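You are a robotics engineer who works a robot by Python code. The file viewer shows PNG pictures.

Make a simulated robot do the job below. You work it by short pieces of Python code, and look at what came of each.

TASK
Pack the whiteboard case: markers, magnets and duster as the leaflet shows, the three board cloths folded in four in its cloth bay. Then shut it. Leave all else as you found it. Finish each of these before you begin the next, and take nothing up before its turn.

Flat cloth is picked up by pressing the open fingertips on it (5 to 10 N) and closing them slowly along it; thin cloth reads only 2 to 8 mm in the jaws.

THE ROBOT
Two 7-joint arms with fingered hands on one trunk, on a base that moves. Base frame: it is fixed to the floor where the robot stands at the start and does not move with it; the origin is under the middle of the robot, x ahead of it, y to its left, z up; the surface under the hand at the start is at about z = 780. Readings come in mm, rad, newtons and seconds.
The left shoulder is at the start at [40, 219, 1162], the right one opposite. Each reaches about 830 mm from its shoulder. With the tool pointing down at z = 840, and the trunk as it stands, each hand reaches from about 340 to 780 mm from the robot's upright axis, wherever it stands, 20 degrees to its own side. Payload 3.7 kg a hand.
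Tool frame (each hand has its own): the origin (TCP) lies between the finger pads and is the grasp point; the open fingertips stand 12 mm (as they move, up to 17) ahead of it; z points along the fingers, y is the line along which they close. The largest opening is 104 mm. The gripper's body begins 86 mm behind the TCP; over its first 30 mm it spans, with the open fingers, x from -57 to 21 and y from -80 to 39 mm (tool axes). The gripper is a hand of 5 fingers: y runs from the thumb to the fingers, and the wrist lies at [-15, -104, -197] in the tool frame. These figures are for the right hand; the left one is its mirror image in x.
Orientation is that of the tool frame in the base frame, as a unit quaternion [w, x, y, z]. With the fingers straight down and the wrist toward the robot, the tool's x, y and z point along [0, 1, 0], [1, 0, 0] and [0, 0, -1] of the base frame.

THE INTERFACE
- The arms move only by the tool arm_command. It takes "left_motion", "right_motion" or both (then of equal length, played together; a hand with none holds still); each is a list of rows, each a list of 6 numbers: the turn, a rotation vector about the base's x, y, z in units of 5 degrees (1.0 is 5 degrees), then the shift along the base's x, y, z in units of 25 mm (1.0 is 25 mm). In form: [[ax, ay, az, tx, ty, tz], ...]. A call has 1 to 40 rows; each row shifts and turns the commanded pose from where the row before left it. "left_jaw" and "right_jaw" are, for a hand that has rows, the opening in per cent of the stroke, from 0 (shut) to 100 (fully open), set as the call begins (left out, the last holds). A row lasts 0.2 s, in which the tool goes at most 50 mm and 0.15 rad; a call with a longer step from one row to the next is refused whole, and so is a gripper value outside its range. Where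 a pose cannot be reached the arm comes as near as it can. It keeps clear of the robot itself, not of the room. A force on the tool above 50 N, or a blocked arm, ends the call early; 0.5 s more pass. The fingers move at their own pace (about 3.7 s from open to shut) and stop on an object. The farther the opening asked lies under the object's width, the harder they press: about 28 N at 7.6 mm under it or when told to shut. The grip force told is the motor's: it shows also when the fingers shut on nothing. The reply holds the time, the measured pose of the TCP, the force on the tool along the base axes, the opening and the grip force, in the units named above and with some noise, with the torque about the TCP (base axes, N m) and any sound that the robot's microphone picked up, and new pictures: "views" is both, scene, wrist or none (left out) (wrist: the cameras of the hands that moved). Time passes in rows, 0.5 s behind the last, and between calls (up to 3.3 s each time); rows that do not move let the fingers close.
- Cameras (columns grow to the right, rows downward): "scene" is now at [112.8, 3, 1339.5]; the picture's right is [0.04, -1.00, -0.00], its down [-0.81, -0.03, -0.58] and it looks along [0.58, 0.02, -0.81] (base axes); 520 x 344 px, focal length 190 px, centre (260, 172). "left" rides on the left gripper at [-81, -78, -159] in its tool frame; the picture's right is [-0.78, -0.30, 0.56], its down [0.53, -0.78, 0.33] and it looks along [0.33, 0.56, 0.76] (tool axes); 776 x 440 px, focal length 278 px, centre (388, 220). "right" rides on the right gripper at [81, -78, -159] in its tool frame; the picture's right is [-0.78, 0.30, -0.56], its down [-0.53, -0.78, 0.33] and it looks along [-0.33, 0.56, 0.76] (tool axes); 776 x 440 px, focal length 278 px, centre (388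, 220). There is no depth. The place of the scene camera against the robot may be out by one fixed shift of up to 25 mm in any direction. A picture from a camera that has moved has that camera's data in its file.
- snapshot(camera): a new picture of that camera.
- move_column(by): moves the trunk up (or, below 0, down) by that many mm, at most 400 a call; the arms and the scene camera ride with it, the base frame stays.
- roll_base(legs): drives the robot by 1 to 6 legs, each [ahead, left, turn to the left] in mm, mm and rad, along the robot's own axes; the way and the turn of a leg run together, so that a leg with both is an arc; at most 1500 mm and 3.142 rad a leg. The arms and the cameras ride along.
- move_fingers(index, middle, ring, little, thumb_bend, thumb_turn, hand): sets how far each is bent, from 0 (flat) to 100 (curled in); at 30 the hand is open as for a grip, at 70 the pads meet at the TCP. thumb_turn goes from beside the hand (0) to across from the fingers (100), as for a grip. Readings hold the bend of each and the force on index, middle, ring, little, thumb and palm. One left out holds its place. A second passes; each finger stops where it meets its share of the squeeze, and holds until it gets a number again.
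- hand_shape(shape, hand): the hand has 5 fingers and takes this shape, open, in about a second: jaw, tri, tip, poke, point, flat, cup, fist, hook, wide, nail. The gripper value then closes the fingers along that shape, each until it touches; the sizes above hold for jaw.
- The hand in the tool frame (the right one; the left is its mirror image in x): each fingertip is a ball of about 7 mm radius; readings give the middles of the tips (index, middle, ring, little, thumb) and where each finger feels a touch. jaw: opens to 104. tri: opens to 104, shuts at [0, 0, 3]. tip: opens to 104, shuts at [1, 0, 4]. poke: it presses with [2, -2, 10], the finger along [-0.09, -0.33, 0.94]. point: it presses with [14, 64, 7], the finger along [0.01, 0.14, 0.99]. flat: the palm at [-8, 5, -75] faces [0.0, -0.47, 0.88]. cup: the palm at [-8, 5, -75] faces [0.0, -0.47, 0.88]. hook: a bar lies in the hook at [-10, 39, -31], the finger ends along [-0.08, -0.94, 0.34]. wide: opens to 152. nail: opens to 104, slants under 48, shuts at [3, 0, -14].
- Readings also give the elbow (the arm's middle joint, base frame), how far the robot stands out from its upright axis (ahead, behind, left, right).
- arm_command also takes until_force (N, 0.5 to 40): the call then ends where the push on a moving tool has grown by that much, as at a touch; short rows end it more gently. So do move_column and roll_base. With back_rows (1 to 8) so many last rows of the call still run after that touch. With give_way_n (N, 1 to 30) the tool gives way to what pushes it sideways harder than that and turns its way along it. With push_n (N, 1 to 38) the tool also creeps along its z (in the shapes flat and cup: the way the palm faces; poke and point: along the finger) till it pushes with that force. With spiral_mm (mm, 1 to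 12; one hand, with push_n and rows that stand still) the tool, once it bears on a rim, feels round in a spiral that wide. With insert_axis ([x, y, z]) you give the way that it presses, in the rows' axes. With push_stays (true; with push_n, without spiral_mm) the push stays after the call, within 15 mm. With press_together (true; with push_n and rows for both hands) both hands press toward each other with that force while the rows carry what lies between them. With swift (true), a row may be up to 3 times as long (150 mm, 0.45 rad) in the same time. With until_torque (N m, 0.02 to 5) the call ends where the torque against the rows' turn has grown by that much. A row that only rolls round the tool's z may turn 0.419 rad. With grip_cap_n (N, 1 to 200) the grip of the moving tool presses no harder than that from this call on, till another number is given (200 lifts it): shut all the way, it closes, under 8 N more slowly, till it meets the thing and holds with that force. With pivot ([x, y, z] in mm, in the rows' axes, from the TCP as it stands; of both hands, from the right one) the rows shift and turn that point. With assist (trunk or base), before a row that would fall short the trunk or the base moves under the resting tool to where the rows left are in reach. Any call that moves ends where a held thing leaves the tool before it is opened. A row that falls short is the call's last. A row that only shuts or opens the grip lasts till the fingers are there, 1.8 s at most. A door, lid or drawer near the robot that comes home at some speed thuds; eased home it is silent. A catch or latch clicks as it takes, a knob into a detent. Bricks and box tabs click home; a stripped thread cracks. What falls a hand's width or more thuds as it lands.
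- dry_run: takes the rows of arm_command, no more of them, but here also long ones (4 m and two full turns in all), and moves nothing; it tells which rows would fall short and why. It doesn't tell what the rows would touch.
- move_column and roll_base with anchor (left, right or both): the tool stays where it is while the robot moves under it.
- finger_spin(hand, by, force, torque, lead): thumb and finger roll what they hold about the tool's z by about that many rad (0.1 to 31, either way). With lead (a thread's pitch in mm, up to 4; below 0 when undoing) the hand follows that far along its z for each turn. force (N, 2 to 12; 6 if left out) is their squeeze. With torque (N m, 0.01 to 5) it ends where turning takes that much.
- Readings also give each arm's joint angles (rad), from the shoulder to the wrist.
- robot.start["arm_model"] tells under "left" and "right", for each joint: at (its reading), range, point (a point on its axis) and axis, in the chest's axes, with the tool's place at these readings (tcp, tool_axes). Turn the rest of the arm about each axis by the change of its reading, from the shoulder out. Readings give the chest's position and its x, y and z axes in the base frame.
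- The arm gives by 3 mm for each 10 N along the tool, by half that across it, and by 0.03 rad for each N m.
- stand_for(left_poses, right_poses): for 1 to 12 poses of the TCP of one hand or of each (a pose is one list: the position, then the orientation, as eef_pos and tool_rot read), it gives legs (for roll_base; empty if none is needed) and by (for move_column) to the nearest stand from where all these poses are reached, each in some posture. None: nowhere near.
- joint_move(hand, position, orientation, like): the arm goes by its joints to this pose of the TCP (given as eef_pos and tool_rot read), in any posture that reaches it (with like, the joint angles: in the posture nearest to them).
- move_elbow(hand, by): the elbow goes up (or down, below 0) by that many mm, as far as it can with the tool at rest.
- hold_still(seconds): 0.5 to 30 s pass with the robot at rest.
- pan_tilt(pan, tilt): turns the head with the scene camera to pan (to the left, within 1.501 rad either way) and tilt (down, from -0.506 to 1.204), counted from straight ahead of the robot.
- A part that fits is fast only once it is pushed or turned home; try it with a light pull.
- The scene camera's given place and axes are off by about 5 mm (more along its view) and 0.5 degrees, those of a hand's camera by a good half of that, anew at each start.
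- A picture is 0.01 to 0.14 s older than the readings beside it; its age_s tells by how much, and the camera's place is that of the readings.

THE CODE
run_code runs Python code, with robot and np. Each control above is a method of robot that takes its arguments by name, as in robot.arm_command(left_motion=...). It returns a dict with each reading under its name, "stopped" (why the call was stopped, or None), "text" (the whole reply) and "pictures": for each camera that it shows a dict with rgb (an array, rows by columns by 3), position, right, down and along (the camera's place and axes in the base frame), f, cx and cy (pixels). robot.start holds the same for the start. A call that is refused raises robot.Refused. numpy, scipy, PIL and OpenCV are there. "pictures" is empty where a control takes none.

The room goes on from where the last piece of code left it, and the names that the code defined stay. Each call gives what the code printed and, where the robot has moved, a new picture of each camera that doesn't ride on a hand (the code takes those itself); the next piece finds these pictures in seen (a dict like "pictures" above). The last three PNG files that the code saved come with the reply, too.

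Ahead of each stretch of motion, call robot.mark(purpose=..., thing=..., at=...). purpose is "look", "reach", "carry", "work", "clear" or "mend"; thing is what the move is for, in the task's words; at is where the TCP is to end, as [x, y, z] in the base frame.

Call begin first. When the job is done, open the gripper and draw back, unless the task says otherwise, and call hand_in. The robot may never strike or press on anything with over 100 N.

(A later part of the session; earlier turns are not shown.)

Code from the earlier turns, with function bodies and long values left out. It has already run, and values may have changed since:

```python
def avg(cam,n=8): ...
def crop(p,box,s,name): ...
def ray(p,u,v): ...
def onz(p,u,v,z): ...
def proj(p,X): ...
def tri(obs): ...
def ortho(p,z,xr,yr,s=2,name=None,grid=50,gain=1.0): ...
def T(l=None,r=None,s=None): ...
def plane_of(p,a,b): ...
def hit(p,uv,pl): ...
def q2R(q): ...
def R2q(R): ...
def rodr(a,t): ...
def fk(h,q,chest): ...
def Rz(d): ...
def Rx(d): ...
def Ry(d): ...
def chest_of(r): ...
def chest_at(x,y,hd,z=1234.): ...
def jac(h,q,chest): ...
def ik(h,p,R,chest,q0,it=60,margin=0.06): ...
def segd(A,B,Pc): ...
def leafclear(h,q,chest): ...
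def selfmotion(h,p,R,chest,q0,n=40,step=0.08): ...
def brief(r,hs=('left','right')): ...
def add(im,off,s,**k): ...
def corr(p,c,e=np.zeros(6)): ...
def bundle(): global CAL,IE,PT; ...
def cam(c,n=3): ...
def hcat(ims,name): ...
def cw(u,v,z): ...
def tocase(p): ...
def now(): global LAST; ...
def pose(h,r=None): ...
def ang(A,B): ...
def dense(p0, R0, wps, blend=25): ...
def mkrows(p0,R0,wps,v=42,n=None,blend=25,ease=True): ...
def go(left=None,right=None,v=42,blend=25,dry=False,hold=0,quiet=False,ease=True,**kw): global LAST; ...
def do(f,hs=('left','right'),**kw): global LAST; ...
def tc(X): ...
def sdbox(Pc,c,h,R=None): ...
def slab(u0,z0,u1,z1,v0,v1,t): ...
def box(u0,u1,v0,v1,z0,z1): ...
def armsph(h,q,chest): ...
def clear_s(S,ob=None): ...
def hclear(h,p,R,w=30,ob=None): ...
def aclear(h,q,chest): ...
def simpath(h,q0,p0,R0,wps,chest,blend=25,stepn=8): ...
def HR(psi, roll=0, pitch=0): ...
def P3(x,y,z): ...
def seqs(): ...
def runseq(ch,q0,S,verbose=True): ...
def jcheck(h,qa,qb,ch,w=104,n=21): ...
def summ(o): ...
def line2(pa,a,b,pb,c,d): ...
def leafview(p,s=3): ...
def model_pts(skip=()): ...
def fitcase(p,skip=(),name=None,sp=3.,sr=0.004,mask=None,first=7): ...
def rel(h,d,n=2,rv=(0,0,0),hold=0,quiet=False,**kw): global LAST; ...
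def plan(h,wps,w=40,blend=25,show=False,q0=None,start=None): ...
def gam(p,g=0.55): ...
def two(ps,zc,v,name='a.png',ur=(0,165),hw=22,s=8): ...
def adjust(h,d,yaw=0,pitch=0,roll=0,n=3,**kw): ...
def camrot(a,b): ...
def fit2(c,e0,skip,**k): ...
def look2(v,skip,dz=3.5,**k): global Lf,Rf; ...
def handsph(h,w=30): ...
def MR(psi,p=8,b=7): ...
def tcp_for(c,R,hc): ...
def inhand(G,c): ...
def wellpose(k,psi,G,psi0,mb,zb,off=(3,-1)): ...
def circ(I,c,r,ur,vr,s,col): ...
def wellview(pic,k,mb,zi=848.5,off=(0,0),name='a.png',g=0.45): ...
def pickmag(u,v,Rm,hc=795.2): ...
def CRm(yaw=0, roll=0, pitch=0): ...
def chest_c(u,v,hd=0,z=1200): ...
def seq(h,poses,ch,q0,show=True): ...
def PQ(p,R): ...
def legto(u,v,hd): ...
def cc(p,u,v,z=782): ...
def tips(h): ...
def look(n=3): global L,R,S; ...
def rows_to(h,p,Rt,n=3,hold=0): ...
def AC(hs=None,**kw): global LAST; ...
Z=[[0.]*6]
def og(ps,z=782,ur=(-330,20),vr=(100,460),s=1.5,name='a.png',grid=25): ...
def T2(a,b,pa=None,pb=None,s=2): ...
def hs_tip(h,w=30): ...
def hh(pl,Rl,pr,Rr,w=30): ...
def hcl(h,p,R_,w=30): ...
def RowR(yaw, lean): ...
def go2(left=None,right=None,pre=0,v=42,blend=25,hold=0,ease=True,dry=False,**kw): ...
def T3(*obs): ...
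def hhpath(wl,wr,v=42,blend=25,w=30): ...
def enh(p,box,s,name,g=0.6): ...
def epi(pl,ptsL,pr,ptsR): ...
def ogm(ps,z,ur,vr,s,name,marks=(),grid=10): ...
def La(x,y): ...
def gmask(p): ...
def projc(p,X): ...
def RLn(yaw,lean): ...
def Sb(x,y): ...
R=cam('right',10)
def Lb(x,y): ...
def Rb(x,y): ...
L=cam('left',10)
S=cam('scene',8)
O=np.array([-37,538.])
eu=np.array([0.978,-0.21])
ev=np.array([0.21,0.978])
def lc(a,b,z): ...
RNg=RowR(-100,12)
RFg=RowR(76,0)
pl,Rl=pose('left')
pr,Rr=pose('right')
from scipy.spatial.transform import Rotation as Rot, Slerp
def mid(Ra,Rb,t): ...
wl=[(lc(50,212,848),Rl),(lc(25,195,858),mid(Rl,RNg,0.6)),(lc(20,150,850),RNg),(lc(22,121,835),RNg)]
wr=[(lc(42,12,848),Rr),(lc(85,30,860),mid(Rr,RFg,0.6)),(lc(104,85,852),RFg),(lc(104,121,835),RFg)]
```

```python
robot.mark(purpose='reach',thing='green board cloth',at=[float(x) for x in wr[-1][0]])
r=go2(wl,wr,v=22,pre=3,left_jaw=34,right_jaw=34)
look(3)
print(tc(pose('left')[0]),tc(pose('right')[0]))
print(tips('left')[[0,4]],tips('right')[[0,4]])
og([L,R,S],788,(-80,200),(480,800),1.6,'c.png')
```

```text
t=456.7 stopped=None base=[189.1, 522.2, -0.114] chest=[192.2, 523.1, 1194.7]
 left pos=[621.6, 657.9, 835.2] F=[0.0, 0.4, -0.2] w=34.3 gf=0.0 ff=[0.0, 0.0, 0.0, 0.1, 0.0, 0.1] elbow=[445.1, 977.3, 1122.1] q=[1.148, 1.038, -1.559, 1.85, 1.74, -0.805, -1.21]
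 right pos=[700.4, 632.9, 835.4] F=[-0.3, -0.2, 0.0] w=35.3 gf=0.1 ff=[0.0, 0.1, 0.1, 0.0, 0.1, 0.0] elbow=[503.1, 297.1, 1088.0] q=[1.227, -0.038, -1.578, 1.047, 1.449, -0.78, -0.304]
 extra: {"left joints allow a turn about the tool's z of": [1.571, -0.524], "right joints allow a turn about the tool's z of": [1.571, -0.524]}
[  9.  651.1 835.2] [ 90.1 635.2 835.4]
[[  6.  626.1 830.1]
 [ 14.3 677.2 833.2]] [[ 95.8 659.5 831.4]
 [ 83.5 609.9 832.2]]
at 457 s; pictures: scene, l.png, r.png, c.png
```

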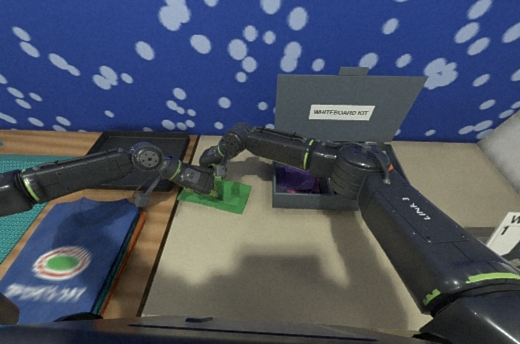

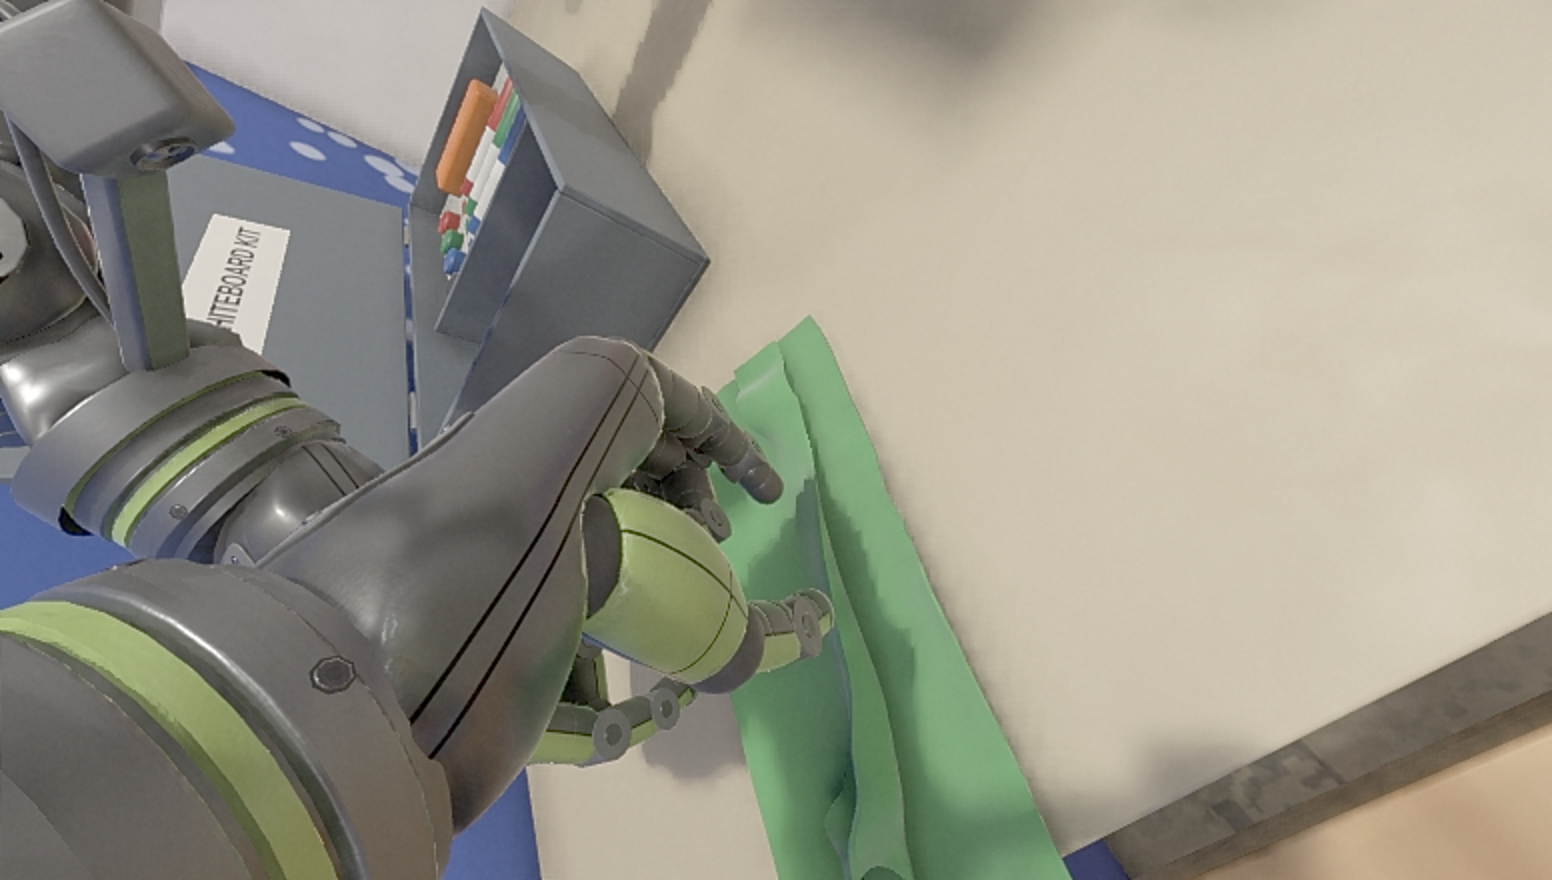

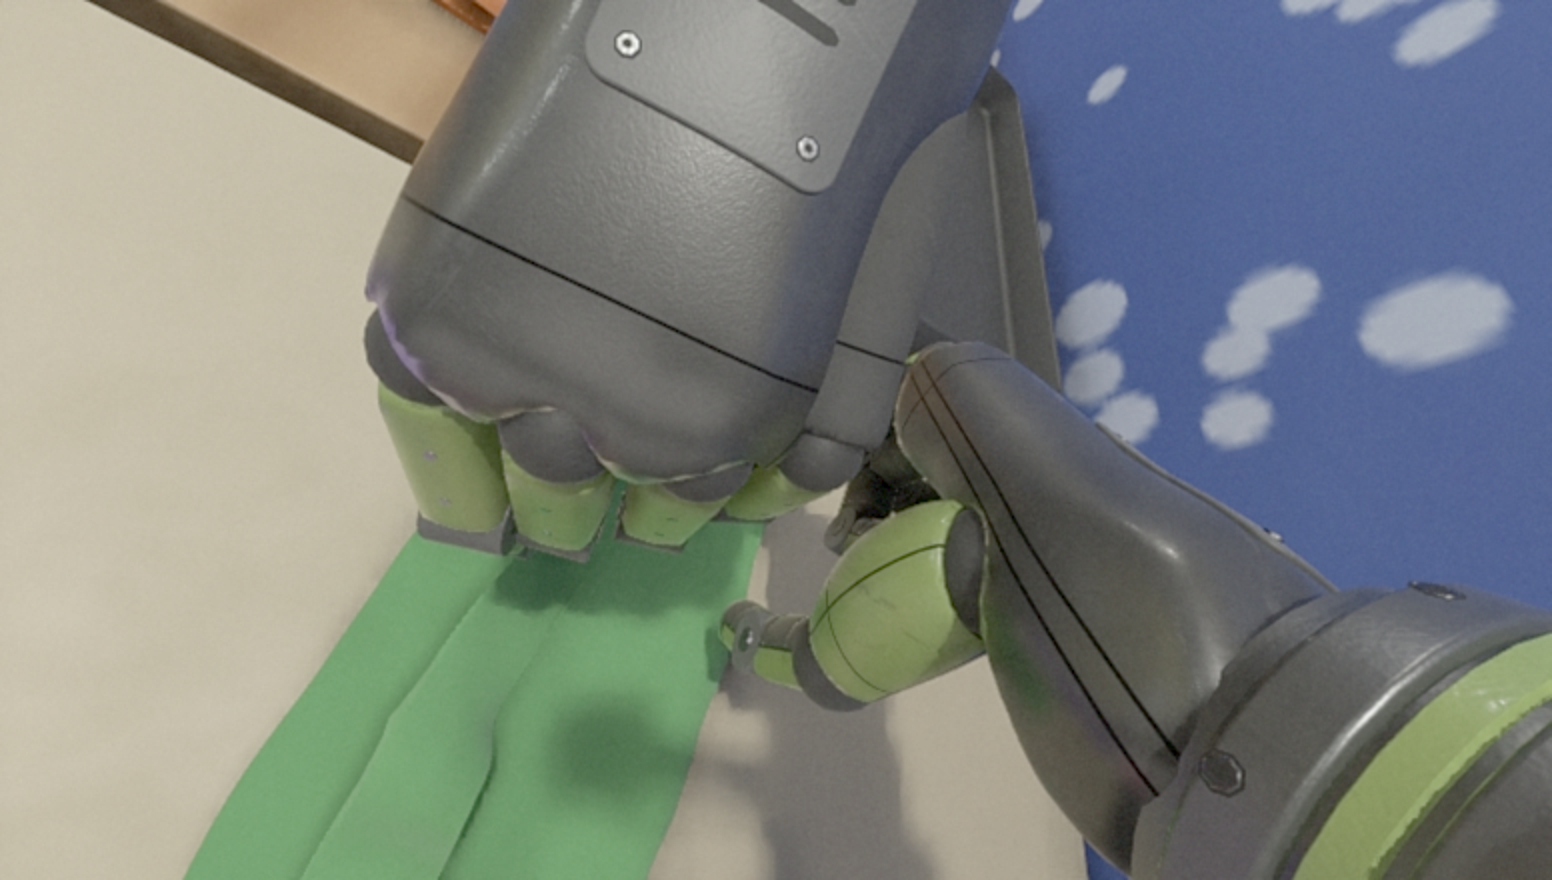

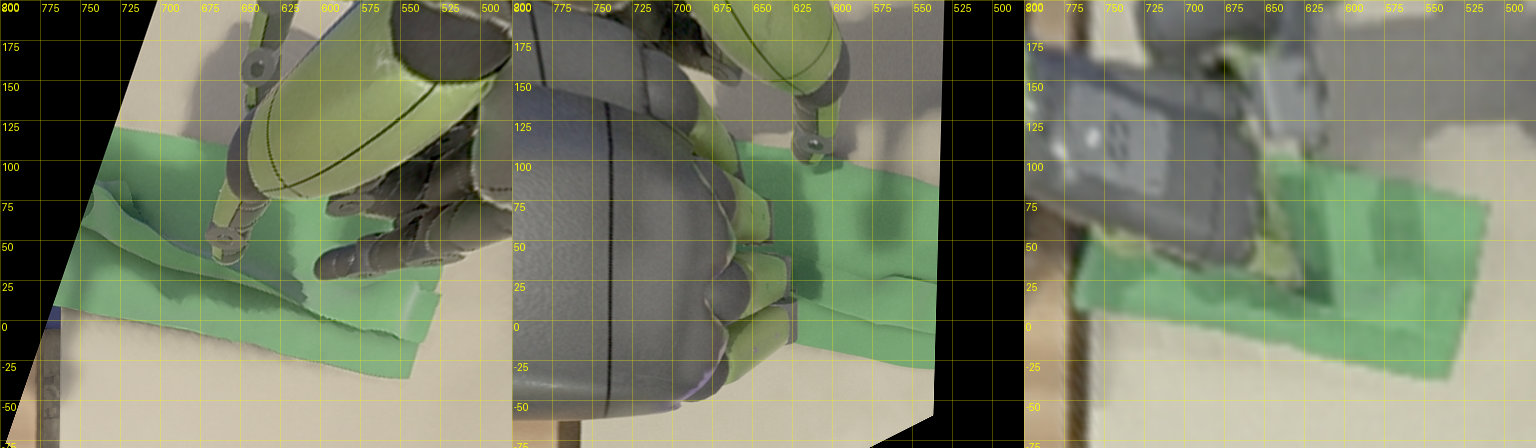

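```python
look(5)
enh(L,(340,140,560,440),4.5,'a.png',1.0)
enh(R,(80,240,400,440),4.5,'b.png',1.0)
enh(S,(170,160,260,225),14,'c.png',1.0)
print(tc(L['position']),tc(R['position']))
```

```text
[-90.3 742.3 976.1] [ -9.9 579.9 992.9]
at 457 s; pictures: a.png, b.png, c.png
```

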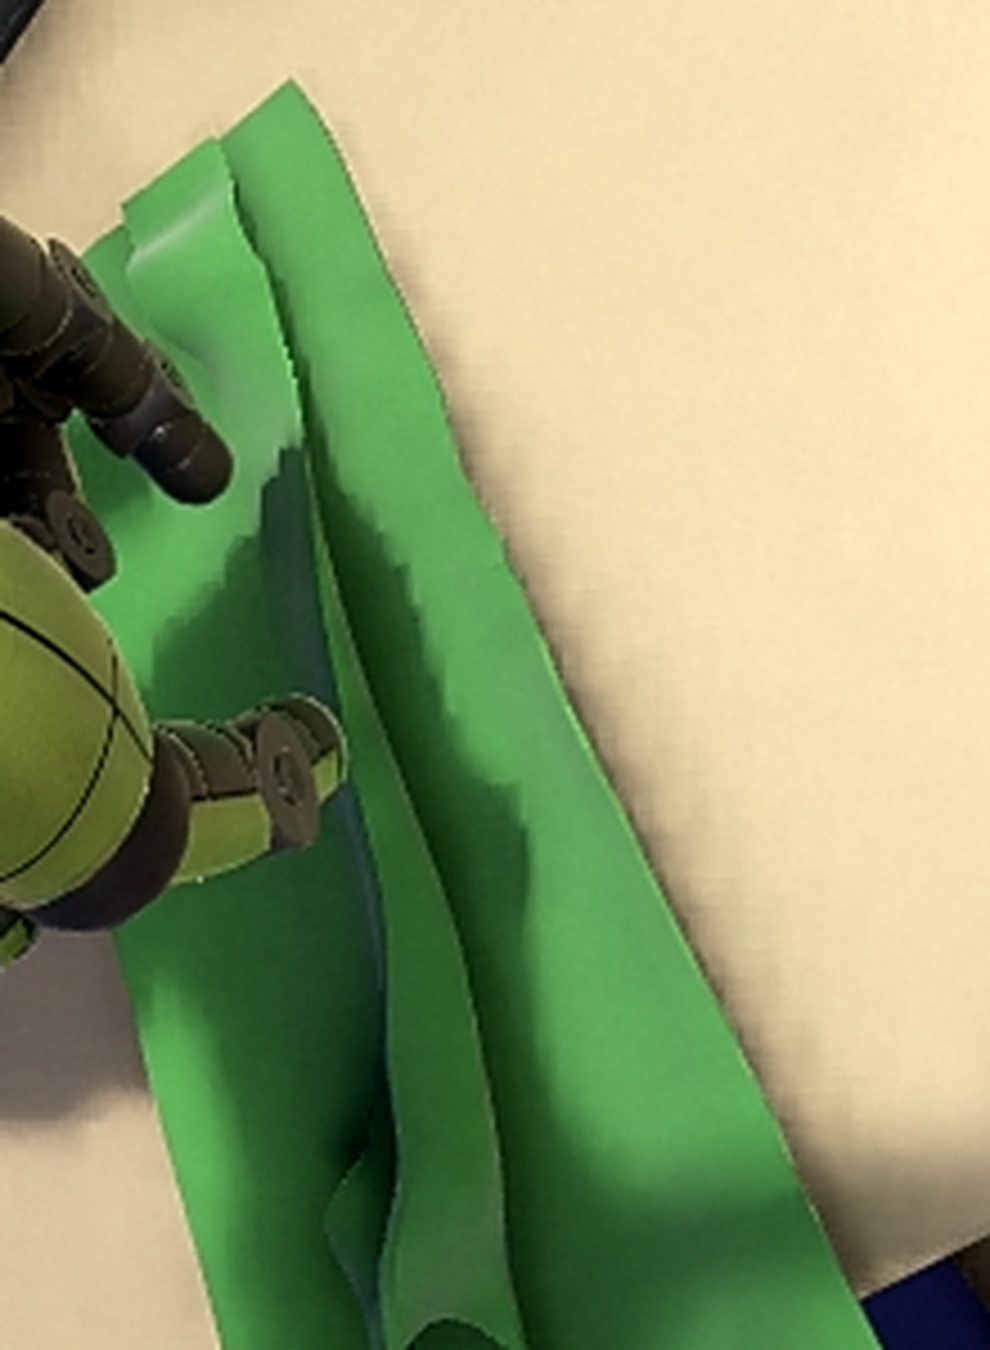

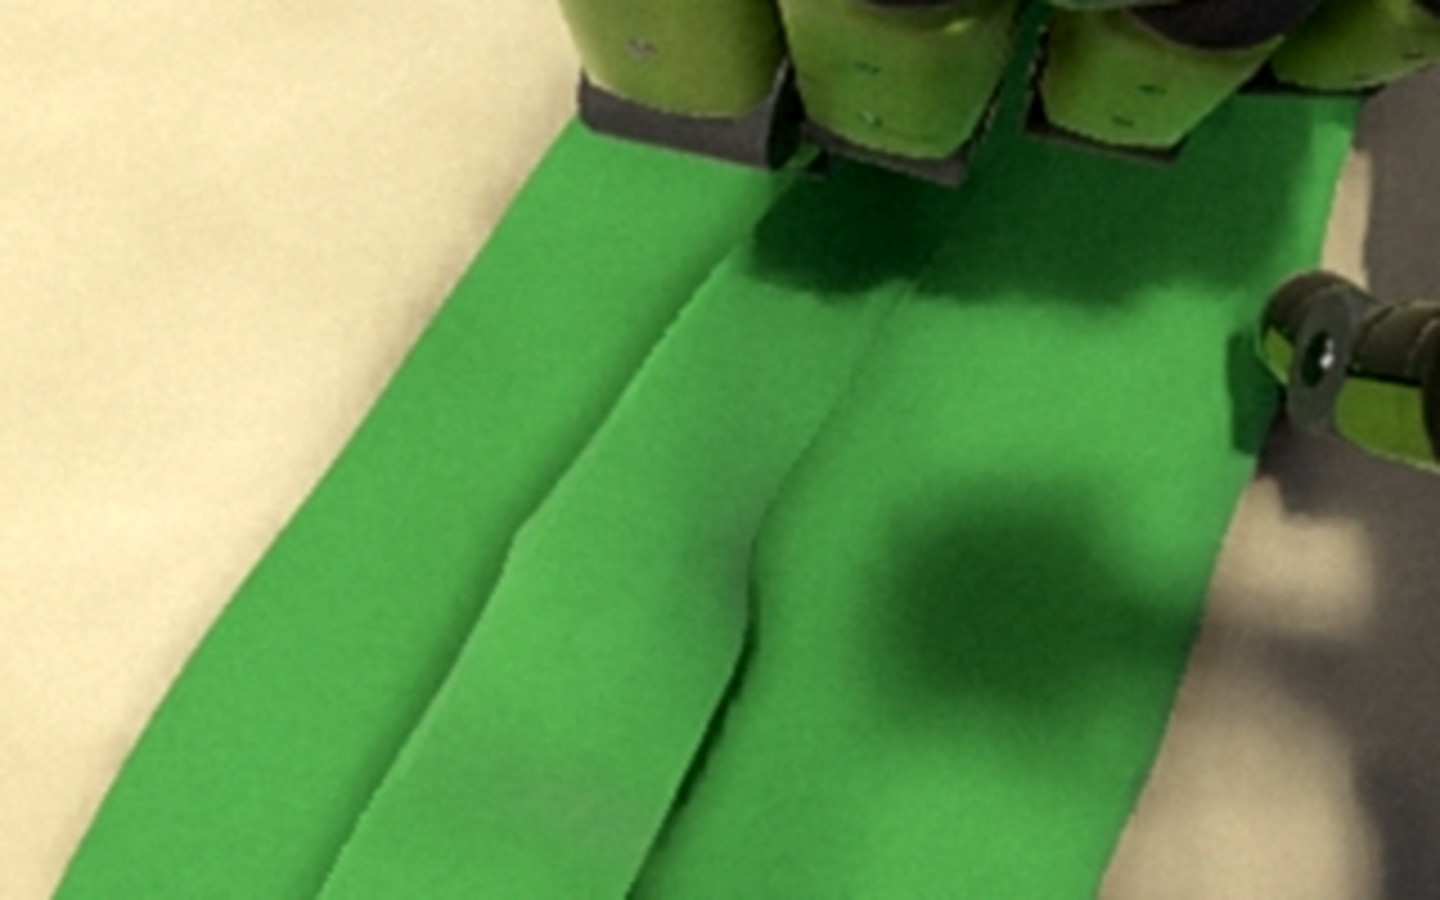

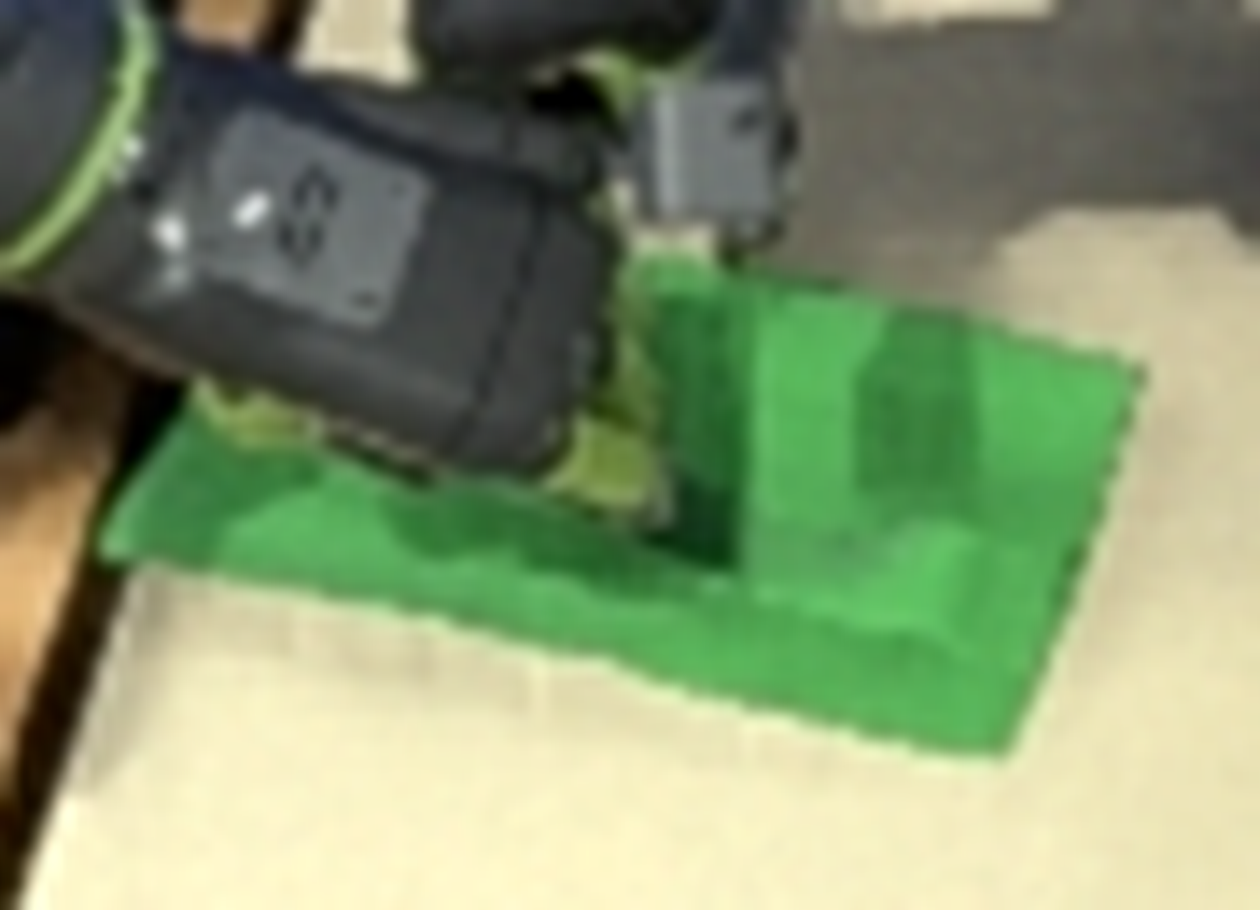

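```python
euB=(cw(*(O+eu),0)-cw(*O,0))
def Rs(lean,pit=-3.0): return Rot.from_rotvec(np.radians(pit)*euB).as_matrix()@RowR(-100,lean)
prr=lc(104,121,795)
for lean in (25,30,35,40,45):
    print(lean,[np.round(hh(lc(a,121,797),Rs(lean),prr,RFg,w=36),1) if not isinstance(hh(lc(a,121,797),Rs(lean),prr,RFg,w=36),tuple) else hh(lc(a,121,797),Rs(lean),prr,RFg,w=36) for a in (55,40,22)])
wl=[(lc(35,121,828),Rs(30)),(lc(55,121,810),Rs(40))]
wr=[(lc(104,121,803),RFg)]
plan('left',wl+[(lc(55,121,795),Rs(40)),(lc(-5,121,795),Rs(40))]);plan('right',wr)
print(hhpath(wl,wr))
```

```text
25 [(3.5, 19, 10), (15.2, 19, 10), (31.1, 19, 10)]
30 [(5.8, 19, 10), (18.3, 19, 10), (34.7, 19, 10)]
35 [(8.7, 19, 10), (21.8, 19, 10), (38.5, 19, 10)]
40 [(12.0, 19, 10), (25.6, 19, 10), (42.6, 19, 10)]
45 [(15.8, 19, 10), (29.6, 19, 10), (46.8, 19, 10)]
left fail 0 arm (283.4, 'wallB', 17) hand (163.0, 'lwall', 15) @15/25 lim 0.45 j4 jump 0.07 min|q6| 0.28 q [0.75, 1.2, -1.49, 2.06, 0.89, -0.28, -0.92] elbow [ 379. 1012. 1097.]
right fail 0 arm (98.4, 'lwall', 15) hand (118.4, 'lwall', 0) @4/5 lim 0.33 j2 jump 0.03 min|q6| 0.74 q [1.16, -0.07, -1.58, 0.95, 1.46, -0.74, -0.39] elbow [ 496.  310. 1071.]
[20.7, 21.1, 20.1, 16.9, 12.4, 10.5]
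at 457 s; pictures: none, as the robot has not moved
```

```python
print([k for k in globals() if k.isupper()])
for dv in (-10,0,10,20):
    print(dv,[hh(lc(55,121+dv,795),Rs(l),lc(106,121,795),RFg,w=36) for l in (40,48)], hh(lc(55,121+dv,795),Rs(40),lc(106,121,795),RowR(76,-6),w=36))
print(tips('left').round(0),tips('right').round(0))
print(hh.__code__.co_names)
```

```text
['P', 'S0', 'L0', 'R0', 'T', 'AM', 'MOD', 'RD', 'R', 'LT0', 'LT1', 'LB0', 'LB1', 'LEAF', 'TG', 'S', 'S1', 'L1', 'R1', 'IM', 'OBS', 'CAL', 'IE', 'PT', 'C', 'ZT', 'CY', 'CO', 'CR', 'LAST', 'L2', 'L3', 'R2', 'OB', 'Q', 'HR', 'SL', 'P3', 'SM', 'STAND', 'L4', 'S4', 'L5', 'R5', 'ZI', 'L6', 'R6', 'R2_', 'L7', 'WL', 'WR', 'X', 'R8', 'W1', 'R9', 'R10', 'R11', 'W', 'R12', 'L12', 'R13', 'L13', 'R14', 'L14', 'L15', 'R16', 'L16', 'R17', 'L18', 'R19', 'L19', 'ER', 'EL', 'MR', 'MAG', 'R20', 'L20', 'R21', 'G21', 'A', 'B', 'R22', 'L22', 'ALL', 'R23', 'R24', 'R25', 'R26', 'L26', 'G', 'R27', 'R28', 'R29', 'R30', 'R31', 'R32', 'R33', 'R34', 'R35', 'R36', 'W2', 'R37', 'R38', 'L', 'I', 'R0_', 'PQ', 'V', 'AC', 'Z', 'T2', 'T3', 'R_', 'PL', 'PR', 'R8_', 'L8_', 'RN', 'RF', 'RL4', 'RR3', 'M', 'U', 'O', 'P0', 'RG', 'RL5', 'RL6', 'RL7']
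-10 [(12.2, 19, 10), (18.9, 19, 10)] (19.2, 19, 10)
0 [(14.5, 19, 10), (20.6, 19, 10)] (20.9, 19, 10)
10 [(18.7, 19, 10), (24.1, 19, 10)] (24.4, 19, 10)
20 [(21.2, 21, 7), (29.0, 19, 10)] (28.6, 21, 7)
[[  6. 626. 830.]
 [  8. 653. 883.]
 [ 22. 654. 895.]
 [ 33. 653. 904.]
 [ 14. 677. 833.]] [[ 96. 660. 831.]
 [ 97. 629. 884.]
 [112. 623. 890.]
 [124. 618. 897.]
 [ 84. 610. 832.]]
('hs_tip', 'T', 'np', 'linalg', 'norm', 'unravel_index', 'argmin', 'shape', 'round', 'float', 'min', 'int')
at 457 s; pictures: none, as the robot has not moved
```

```python
wl=[(lc(35,123,828),Rs(32)),(lc(53,124,808),Rs(42))]
wr=[(lc(105,121,802),RFg)]
print(hhpath(wl,wr))
robot.mark(purpose='reach',thing='green board cloth',at=[float(x) for x in wl[-1][0]])
r=go2(wl,wr,v=16)
look(3)
tl=tips('left');tr=tips('right');print(tl[[0,4]],tr[[0,4]])
ogm([L,R,S],788,(-60,140),(520,780),2.0,'c.png',[tl[0],tl[4],tr[0],tr[4]])
```

```text
[21.3, 22.2, 22.4, 20.7, 17.4, 16.1]
t=459.4 stopped=None base=[189.2, 522.2, -0.114] chest=[192.0, 523.2, 1195.1]
 left pos=[653.9, 651.8, 807.7] F=[-0.1, 0.5, -0.2] w=34.3 gf=0.0 ff=[0.1, 0.0, 0.1, 0.0, 0.0, 0.0] elbow=[413.0, 991.8, 1100.0] q=[0.93, 1.103, -1.567, 1.937, 1.091, -0.281, -1.056]
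 right pos=[702.0, 630.6, 802.1] F=[-0.1, -0.1, -0.1] w=35.3 gf=0.0 ff=[0.0, 0.1, 0.0, 0.0, 0.1, 0.0] elbow=[497.2, 306.0, 1072.9] q=[1.175, -0.065, -1.602, 0.96, 1.475, -0.728, -0.382]
 extra: {"left joints allow a turn about the tool's z of": [3.665, -1.745], "right joints allow a turn about the tool's z of": [1.571, -0.524]}
[[ 41.4 623.5 803.1]
 [ 47.5 674.7 807.2]] [[ 97.6 657.4 798.2]
 [ 85.4 607.8 798.9]]
at 459 s; pictures: scene, l.png, r.png, c.png
```

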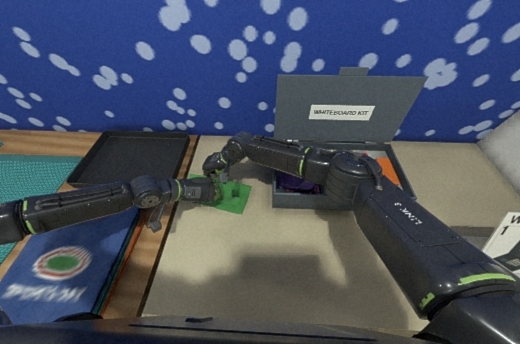

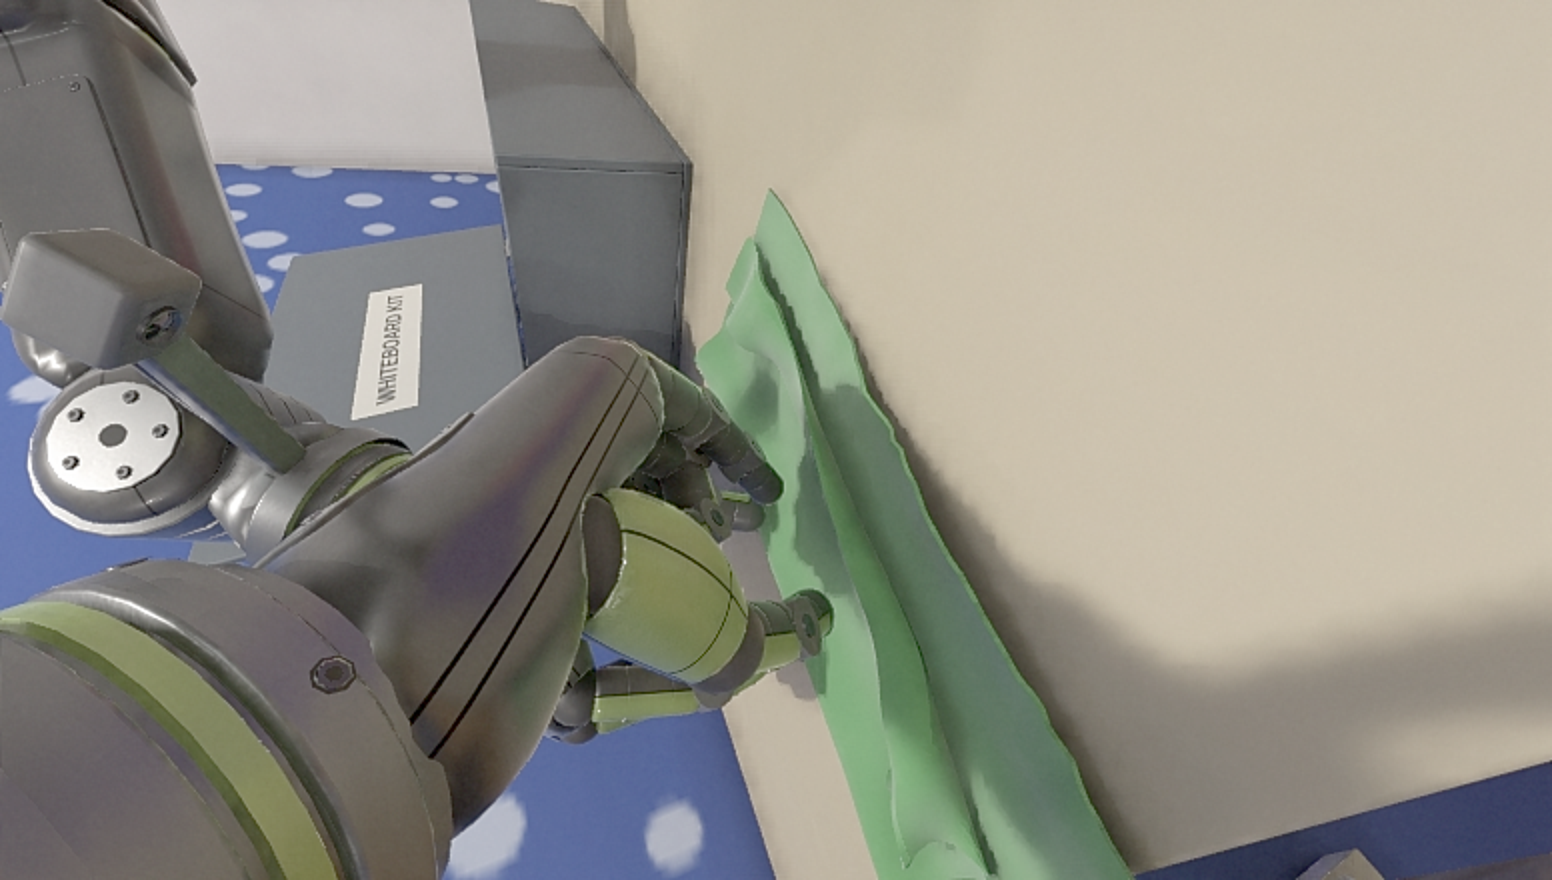

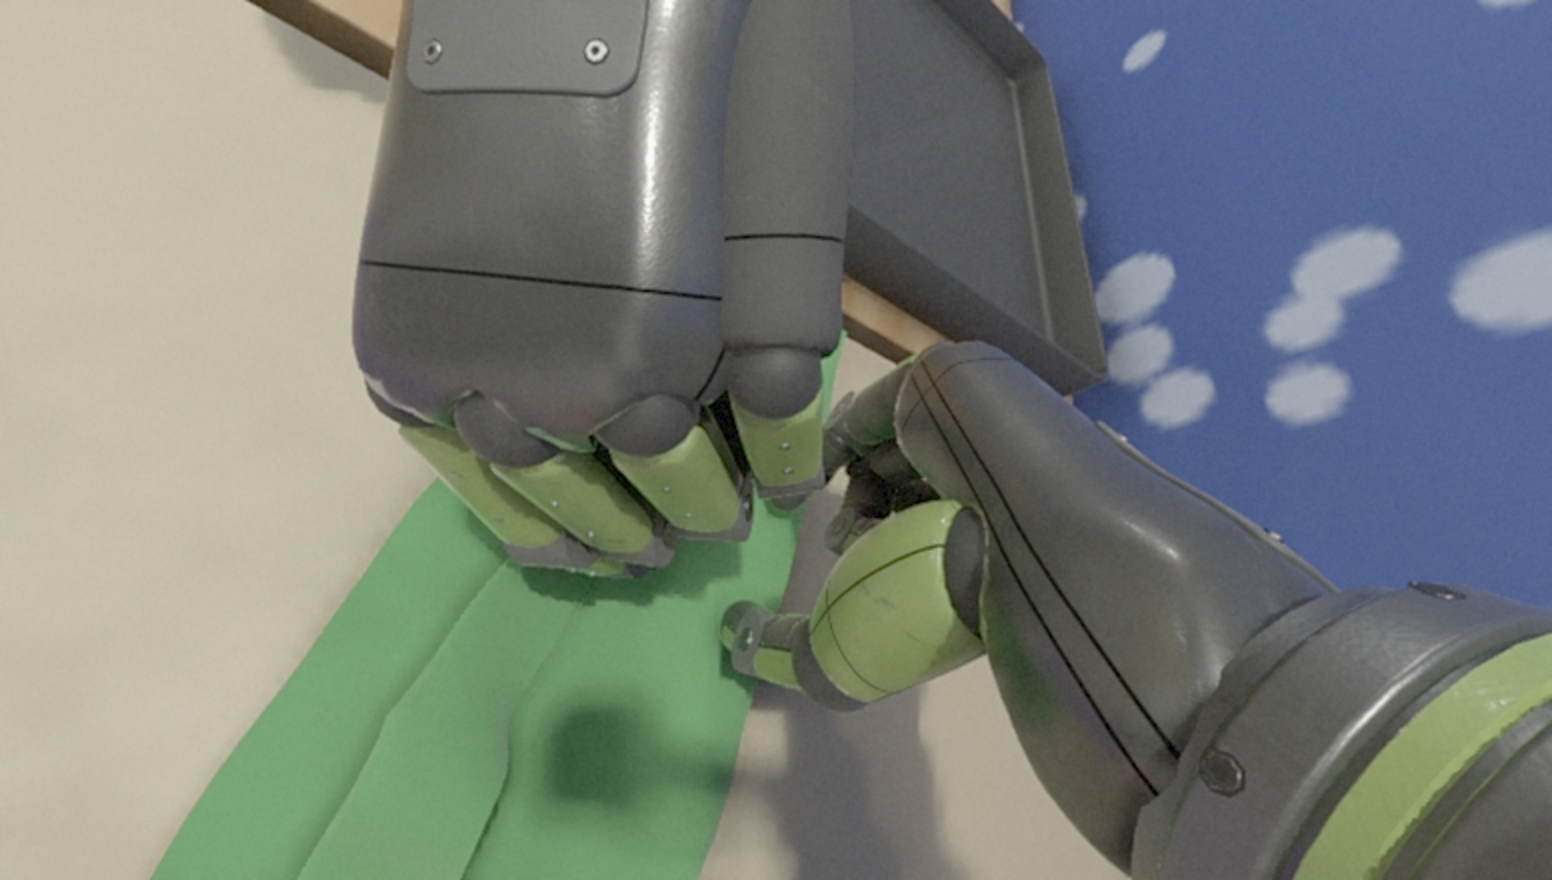

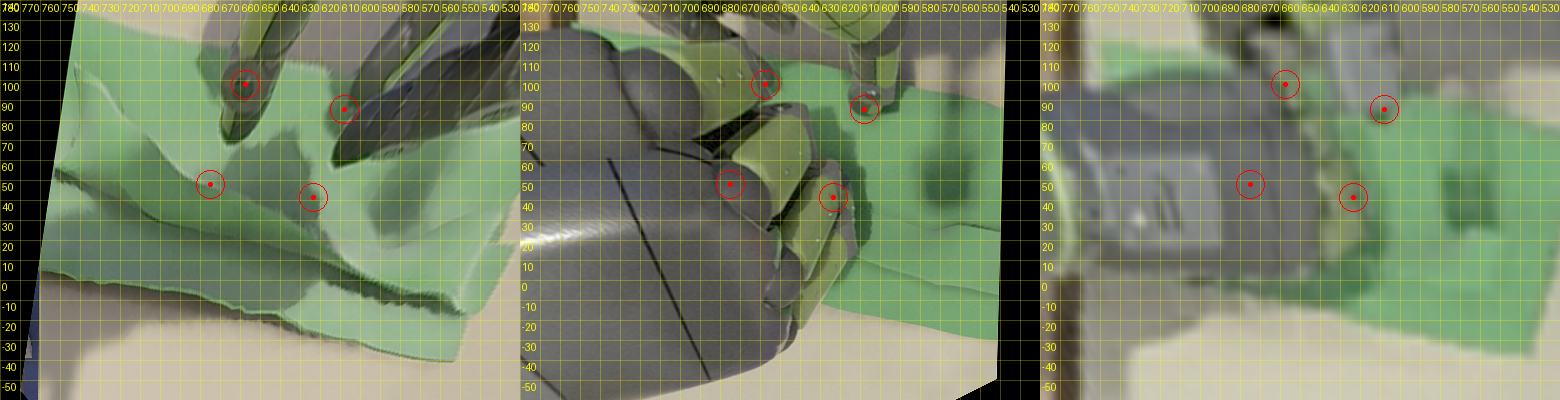

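```python
pl,Rl=pose('left')
tl_b=[cw(*t) for t in tips('left')[[0,4]]]
loc=[Rl.T@(t-pl) for t in tl_b]
for pit in (-3,-6,-8):
    print(pit,[(Rs(42,pit)@l)[2].round(1) for l in loc])
robot.mark(purpose='work',thing='green board cloth',at=[float(x) for x in lc(105,121,793)])
r=AC(right_motion=[[0,0,0,0,0,-3/25]]+Z*4,push_n=5,push_stays=True)
rows=rows_to('left',lc(52,124,798),Rs(42,-7.5),2)
rows=[list(map(float,x)) for x in rows]+[[0,0,0,0,0,-2/25]]*6
r=AC(left_motion=rows,until_force=2.0)
print(tips('left')[[0,4]],tips('right')[[0,4]])
```

```text
-3 [np.float64(-4.6), np.float64(-0.4)]
-6 [np.float64(-3.3), np.float64(-1.8)]
-8 [np.float64(-2.5), np.float64(-2.7)]
t=460.8 stopped=None base=[189.1, 522.2, -0.114] chest=[191.2, 522.8, 1195.3]
 right pos=[702.0, 631.9, 792.5] F=[-0.6, -0.9, 6.5] w=35.7 gf=0.0 ff=[0.0, 0.0, 0.0, 0.1, 0.0, 0.0] elbow=[494.0, 310.9, 1066.9] q=[1.152, -0.079, -1.597, 0.923, 1.477, -0.717, -0.414]
 extra: {'left_mean force': [-0.04, 0.5, -0.19], 'right_mean force': [-0.14, -0.52, 2.65], 'right_still pressing with': 5, "right joints allow a turn about the tool's z of": [0.175, -0.349]}
t=462.8 stopped=stopped in row 7 (left hand): the force on the tool changed by as much as was asked; the commanded pose now lies on the row's line, as far along as the tool got base=[189.2, 522.2, -0.114] chest=[191.3, 523.0, 1193.8]
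 left pos=[653.4, 652.6, 791.8] F=[0.2, 0.0, 1.3] w=35.0 gf=0.0 ff=[0.0, 0.1, 0.1, 0.1, 0.1, 0.0] elbow=[425.1, 988.1, 1110.1] q=[1.056, 1.086, -1.782, 1.862, 1.504, -0.103, -1.393]
 extra: {'right_still pressing with': 5, "left joints allow a turn about the tool's z of": [3.84, -1.745], 'stopped in row 7 (left hand)': "the force on the tool changed by as much as was asked; the commanded pose now lies on the row's line, as far along as the tool got"}
[[ 40.9 623.9 789.1]
 [ 46.9 673.8 789.6]] [[ 97.7 658.1 788.4]
 [ 85.4 610.4 790.1]]
at 463 s; pictures: scene
```

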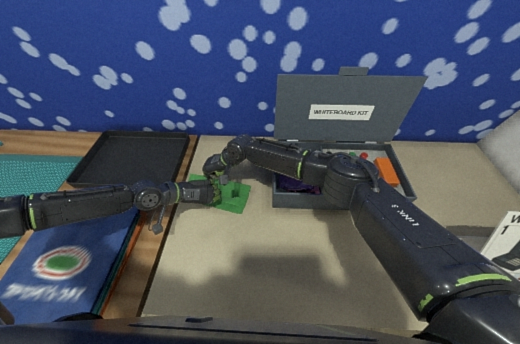

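```python
look(3)
enh(L,(330,80,600,440),3.5,'a.png',1.0)
pl,Rl=pose('left')
tgt=lc(4,124,tc(pl)[2]-0.3)
robot.mark(purpose='work',thing='green board cloth',at=[float(x) for x in tgt])
d=(tgt-pl)/8/25
r=AC(left_motion=[[0,0,0,*map(float,d)]]*8)
look(3)
tl=tips('left');tr=tips('right');print(tl[[0,4]],tr[[0,4]])
ogm([L,R,S],788,(-60,140),(520,780),2.0,'c.png',[tl[0],tl[4],tr[0],tr[4]])
```

```text
t=464.9 stopped=None base=[189.2, 522.2, -0.114] chest=[190.9, 523.3, 1193.8]
 left pos=[605.4, 666.4, 792.1] F=[0.3, 0.5, -0.2] w=36.0 gf=0.0 ff=[0.1, 0.0, 0.1, 0.0, 0.0, 0.1] elbow=[382.2, 1009.9, 1102.1] q=[0.799, 1.201, -1.567, 2.004, 1.108, -0.134, -1.11]
 extra: {'right_still pressing with': 5, "left joints allow a turn about the tool's z of": [3.84, -1.745]}
[[ -8.3 632.2 789.5]
 [ -4.1 682.2 789.1]] [[ 97.2 659.  789.6]
 [ 85.2 609.6 789.8]]
at 465 s; pictures: scene, l.png, r.png, c.png
```

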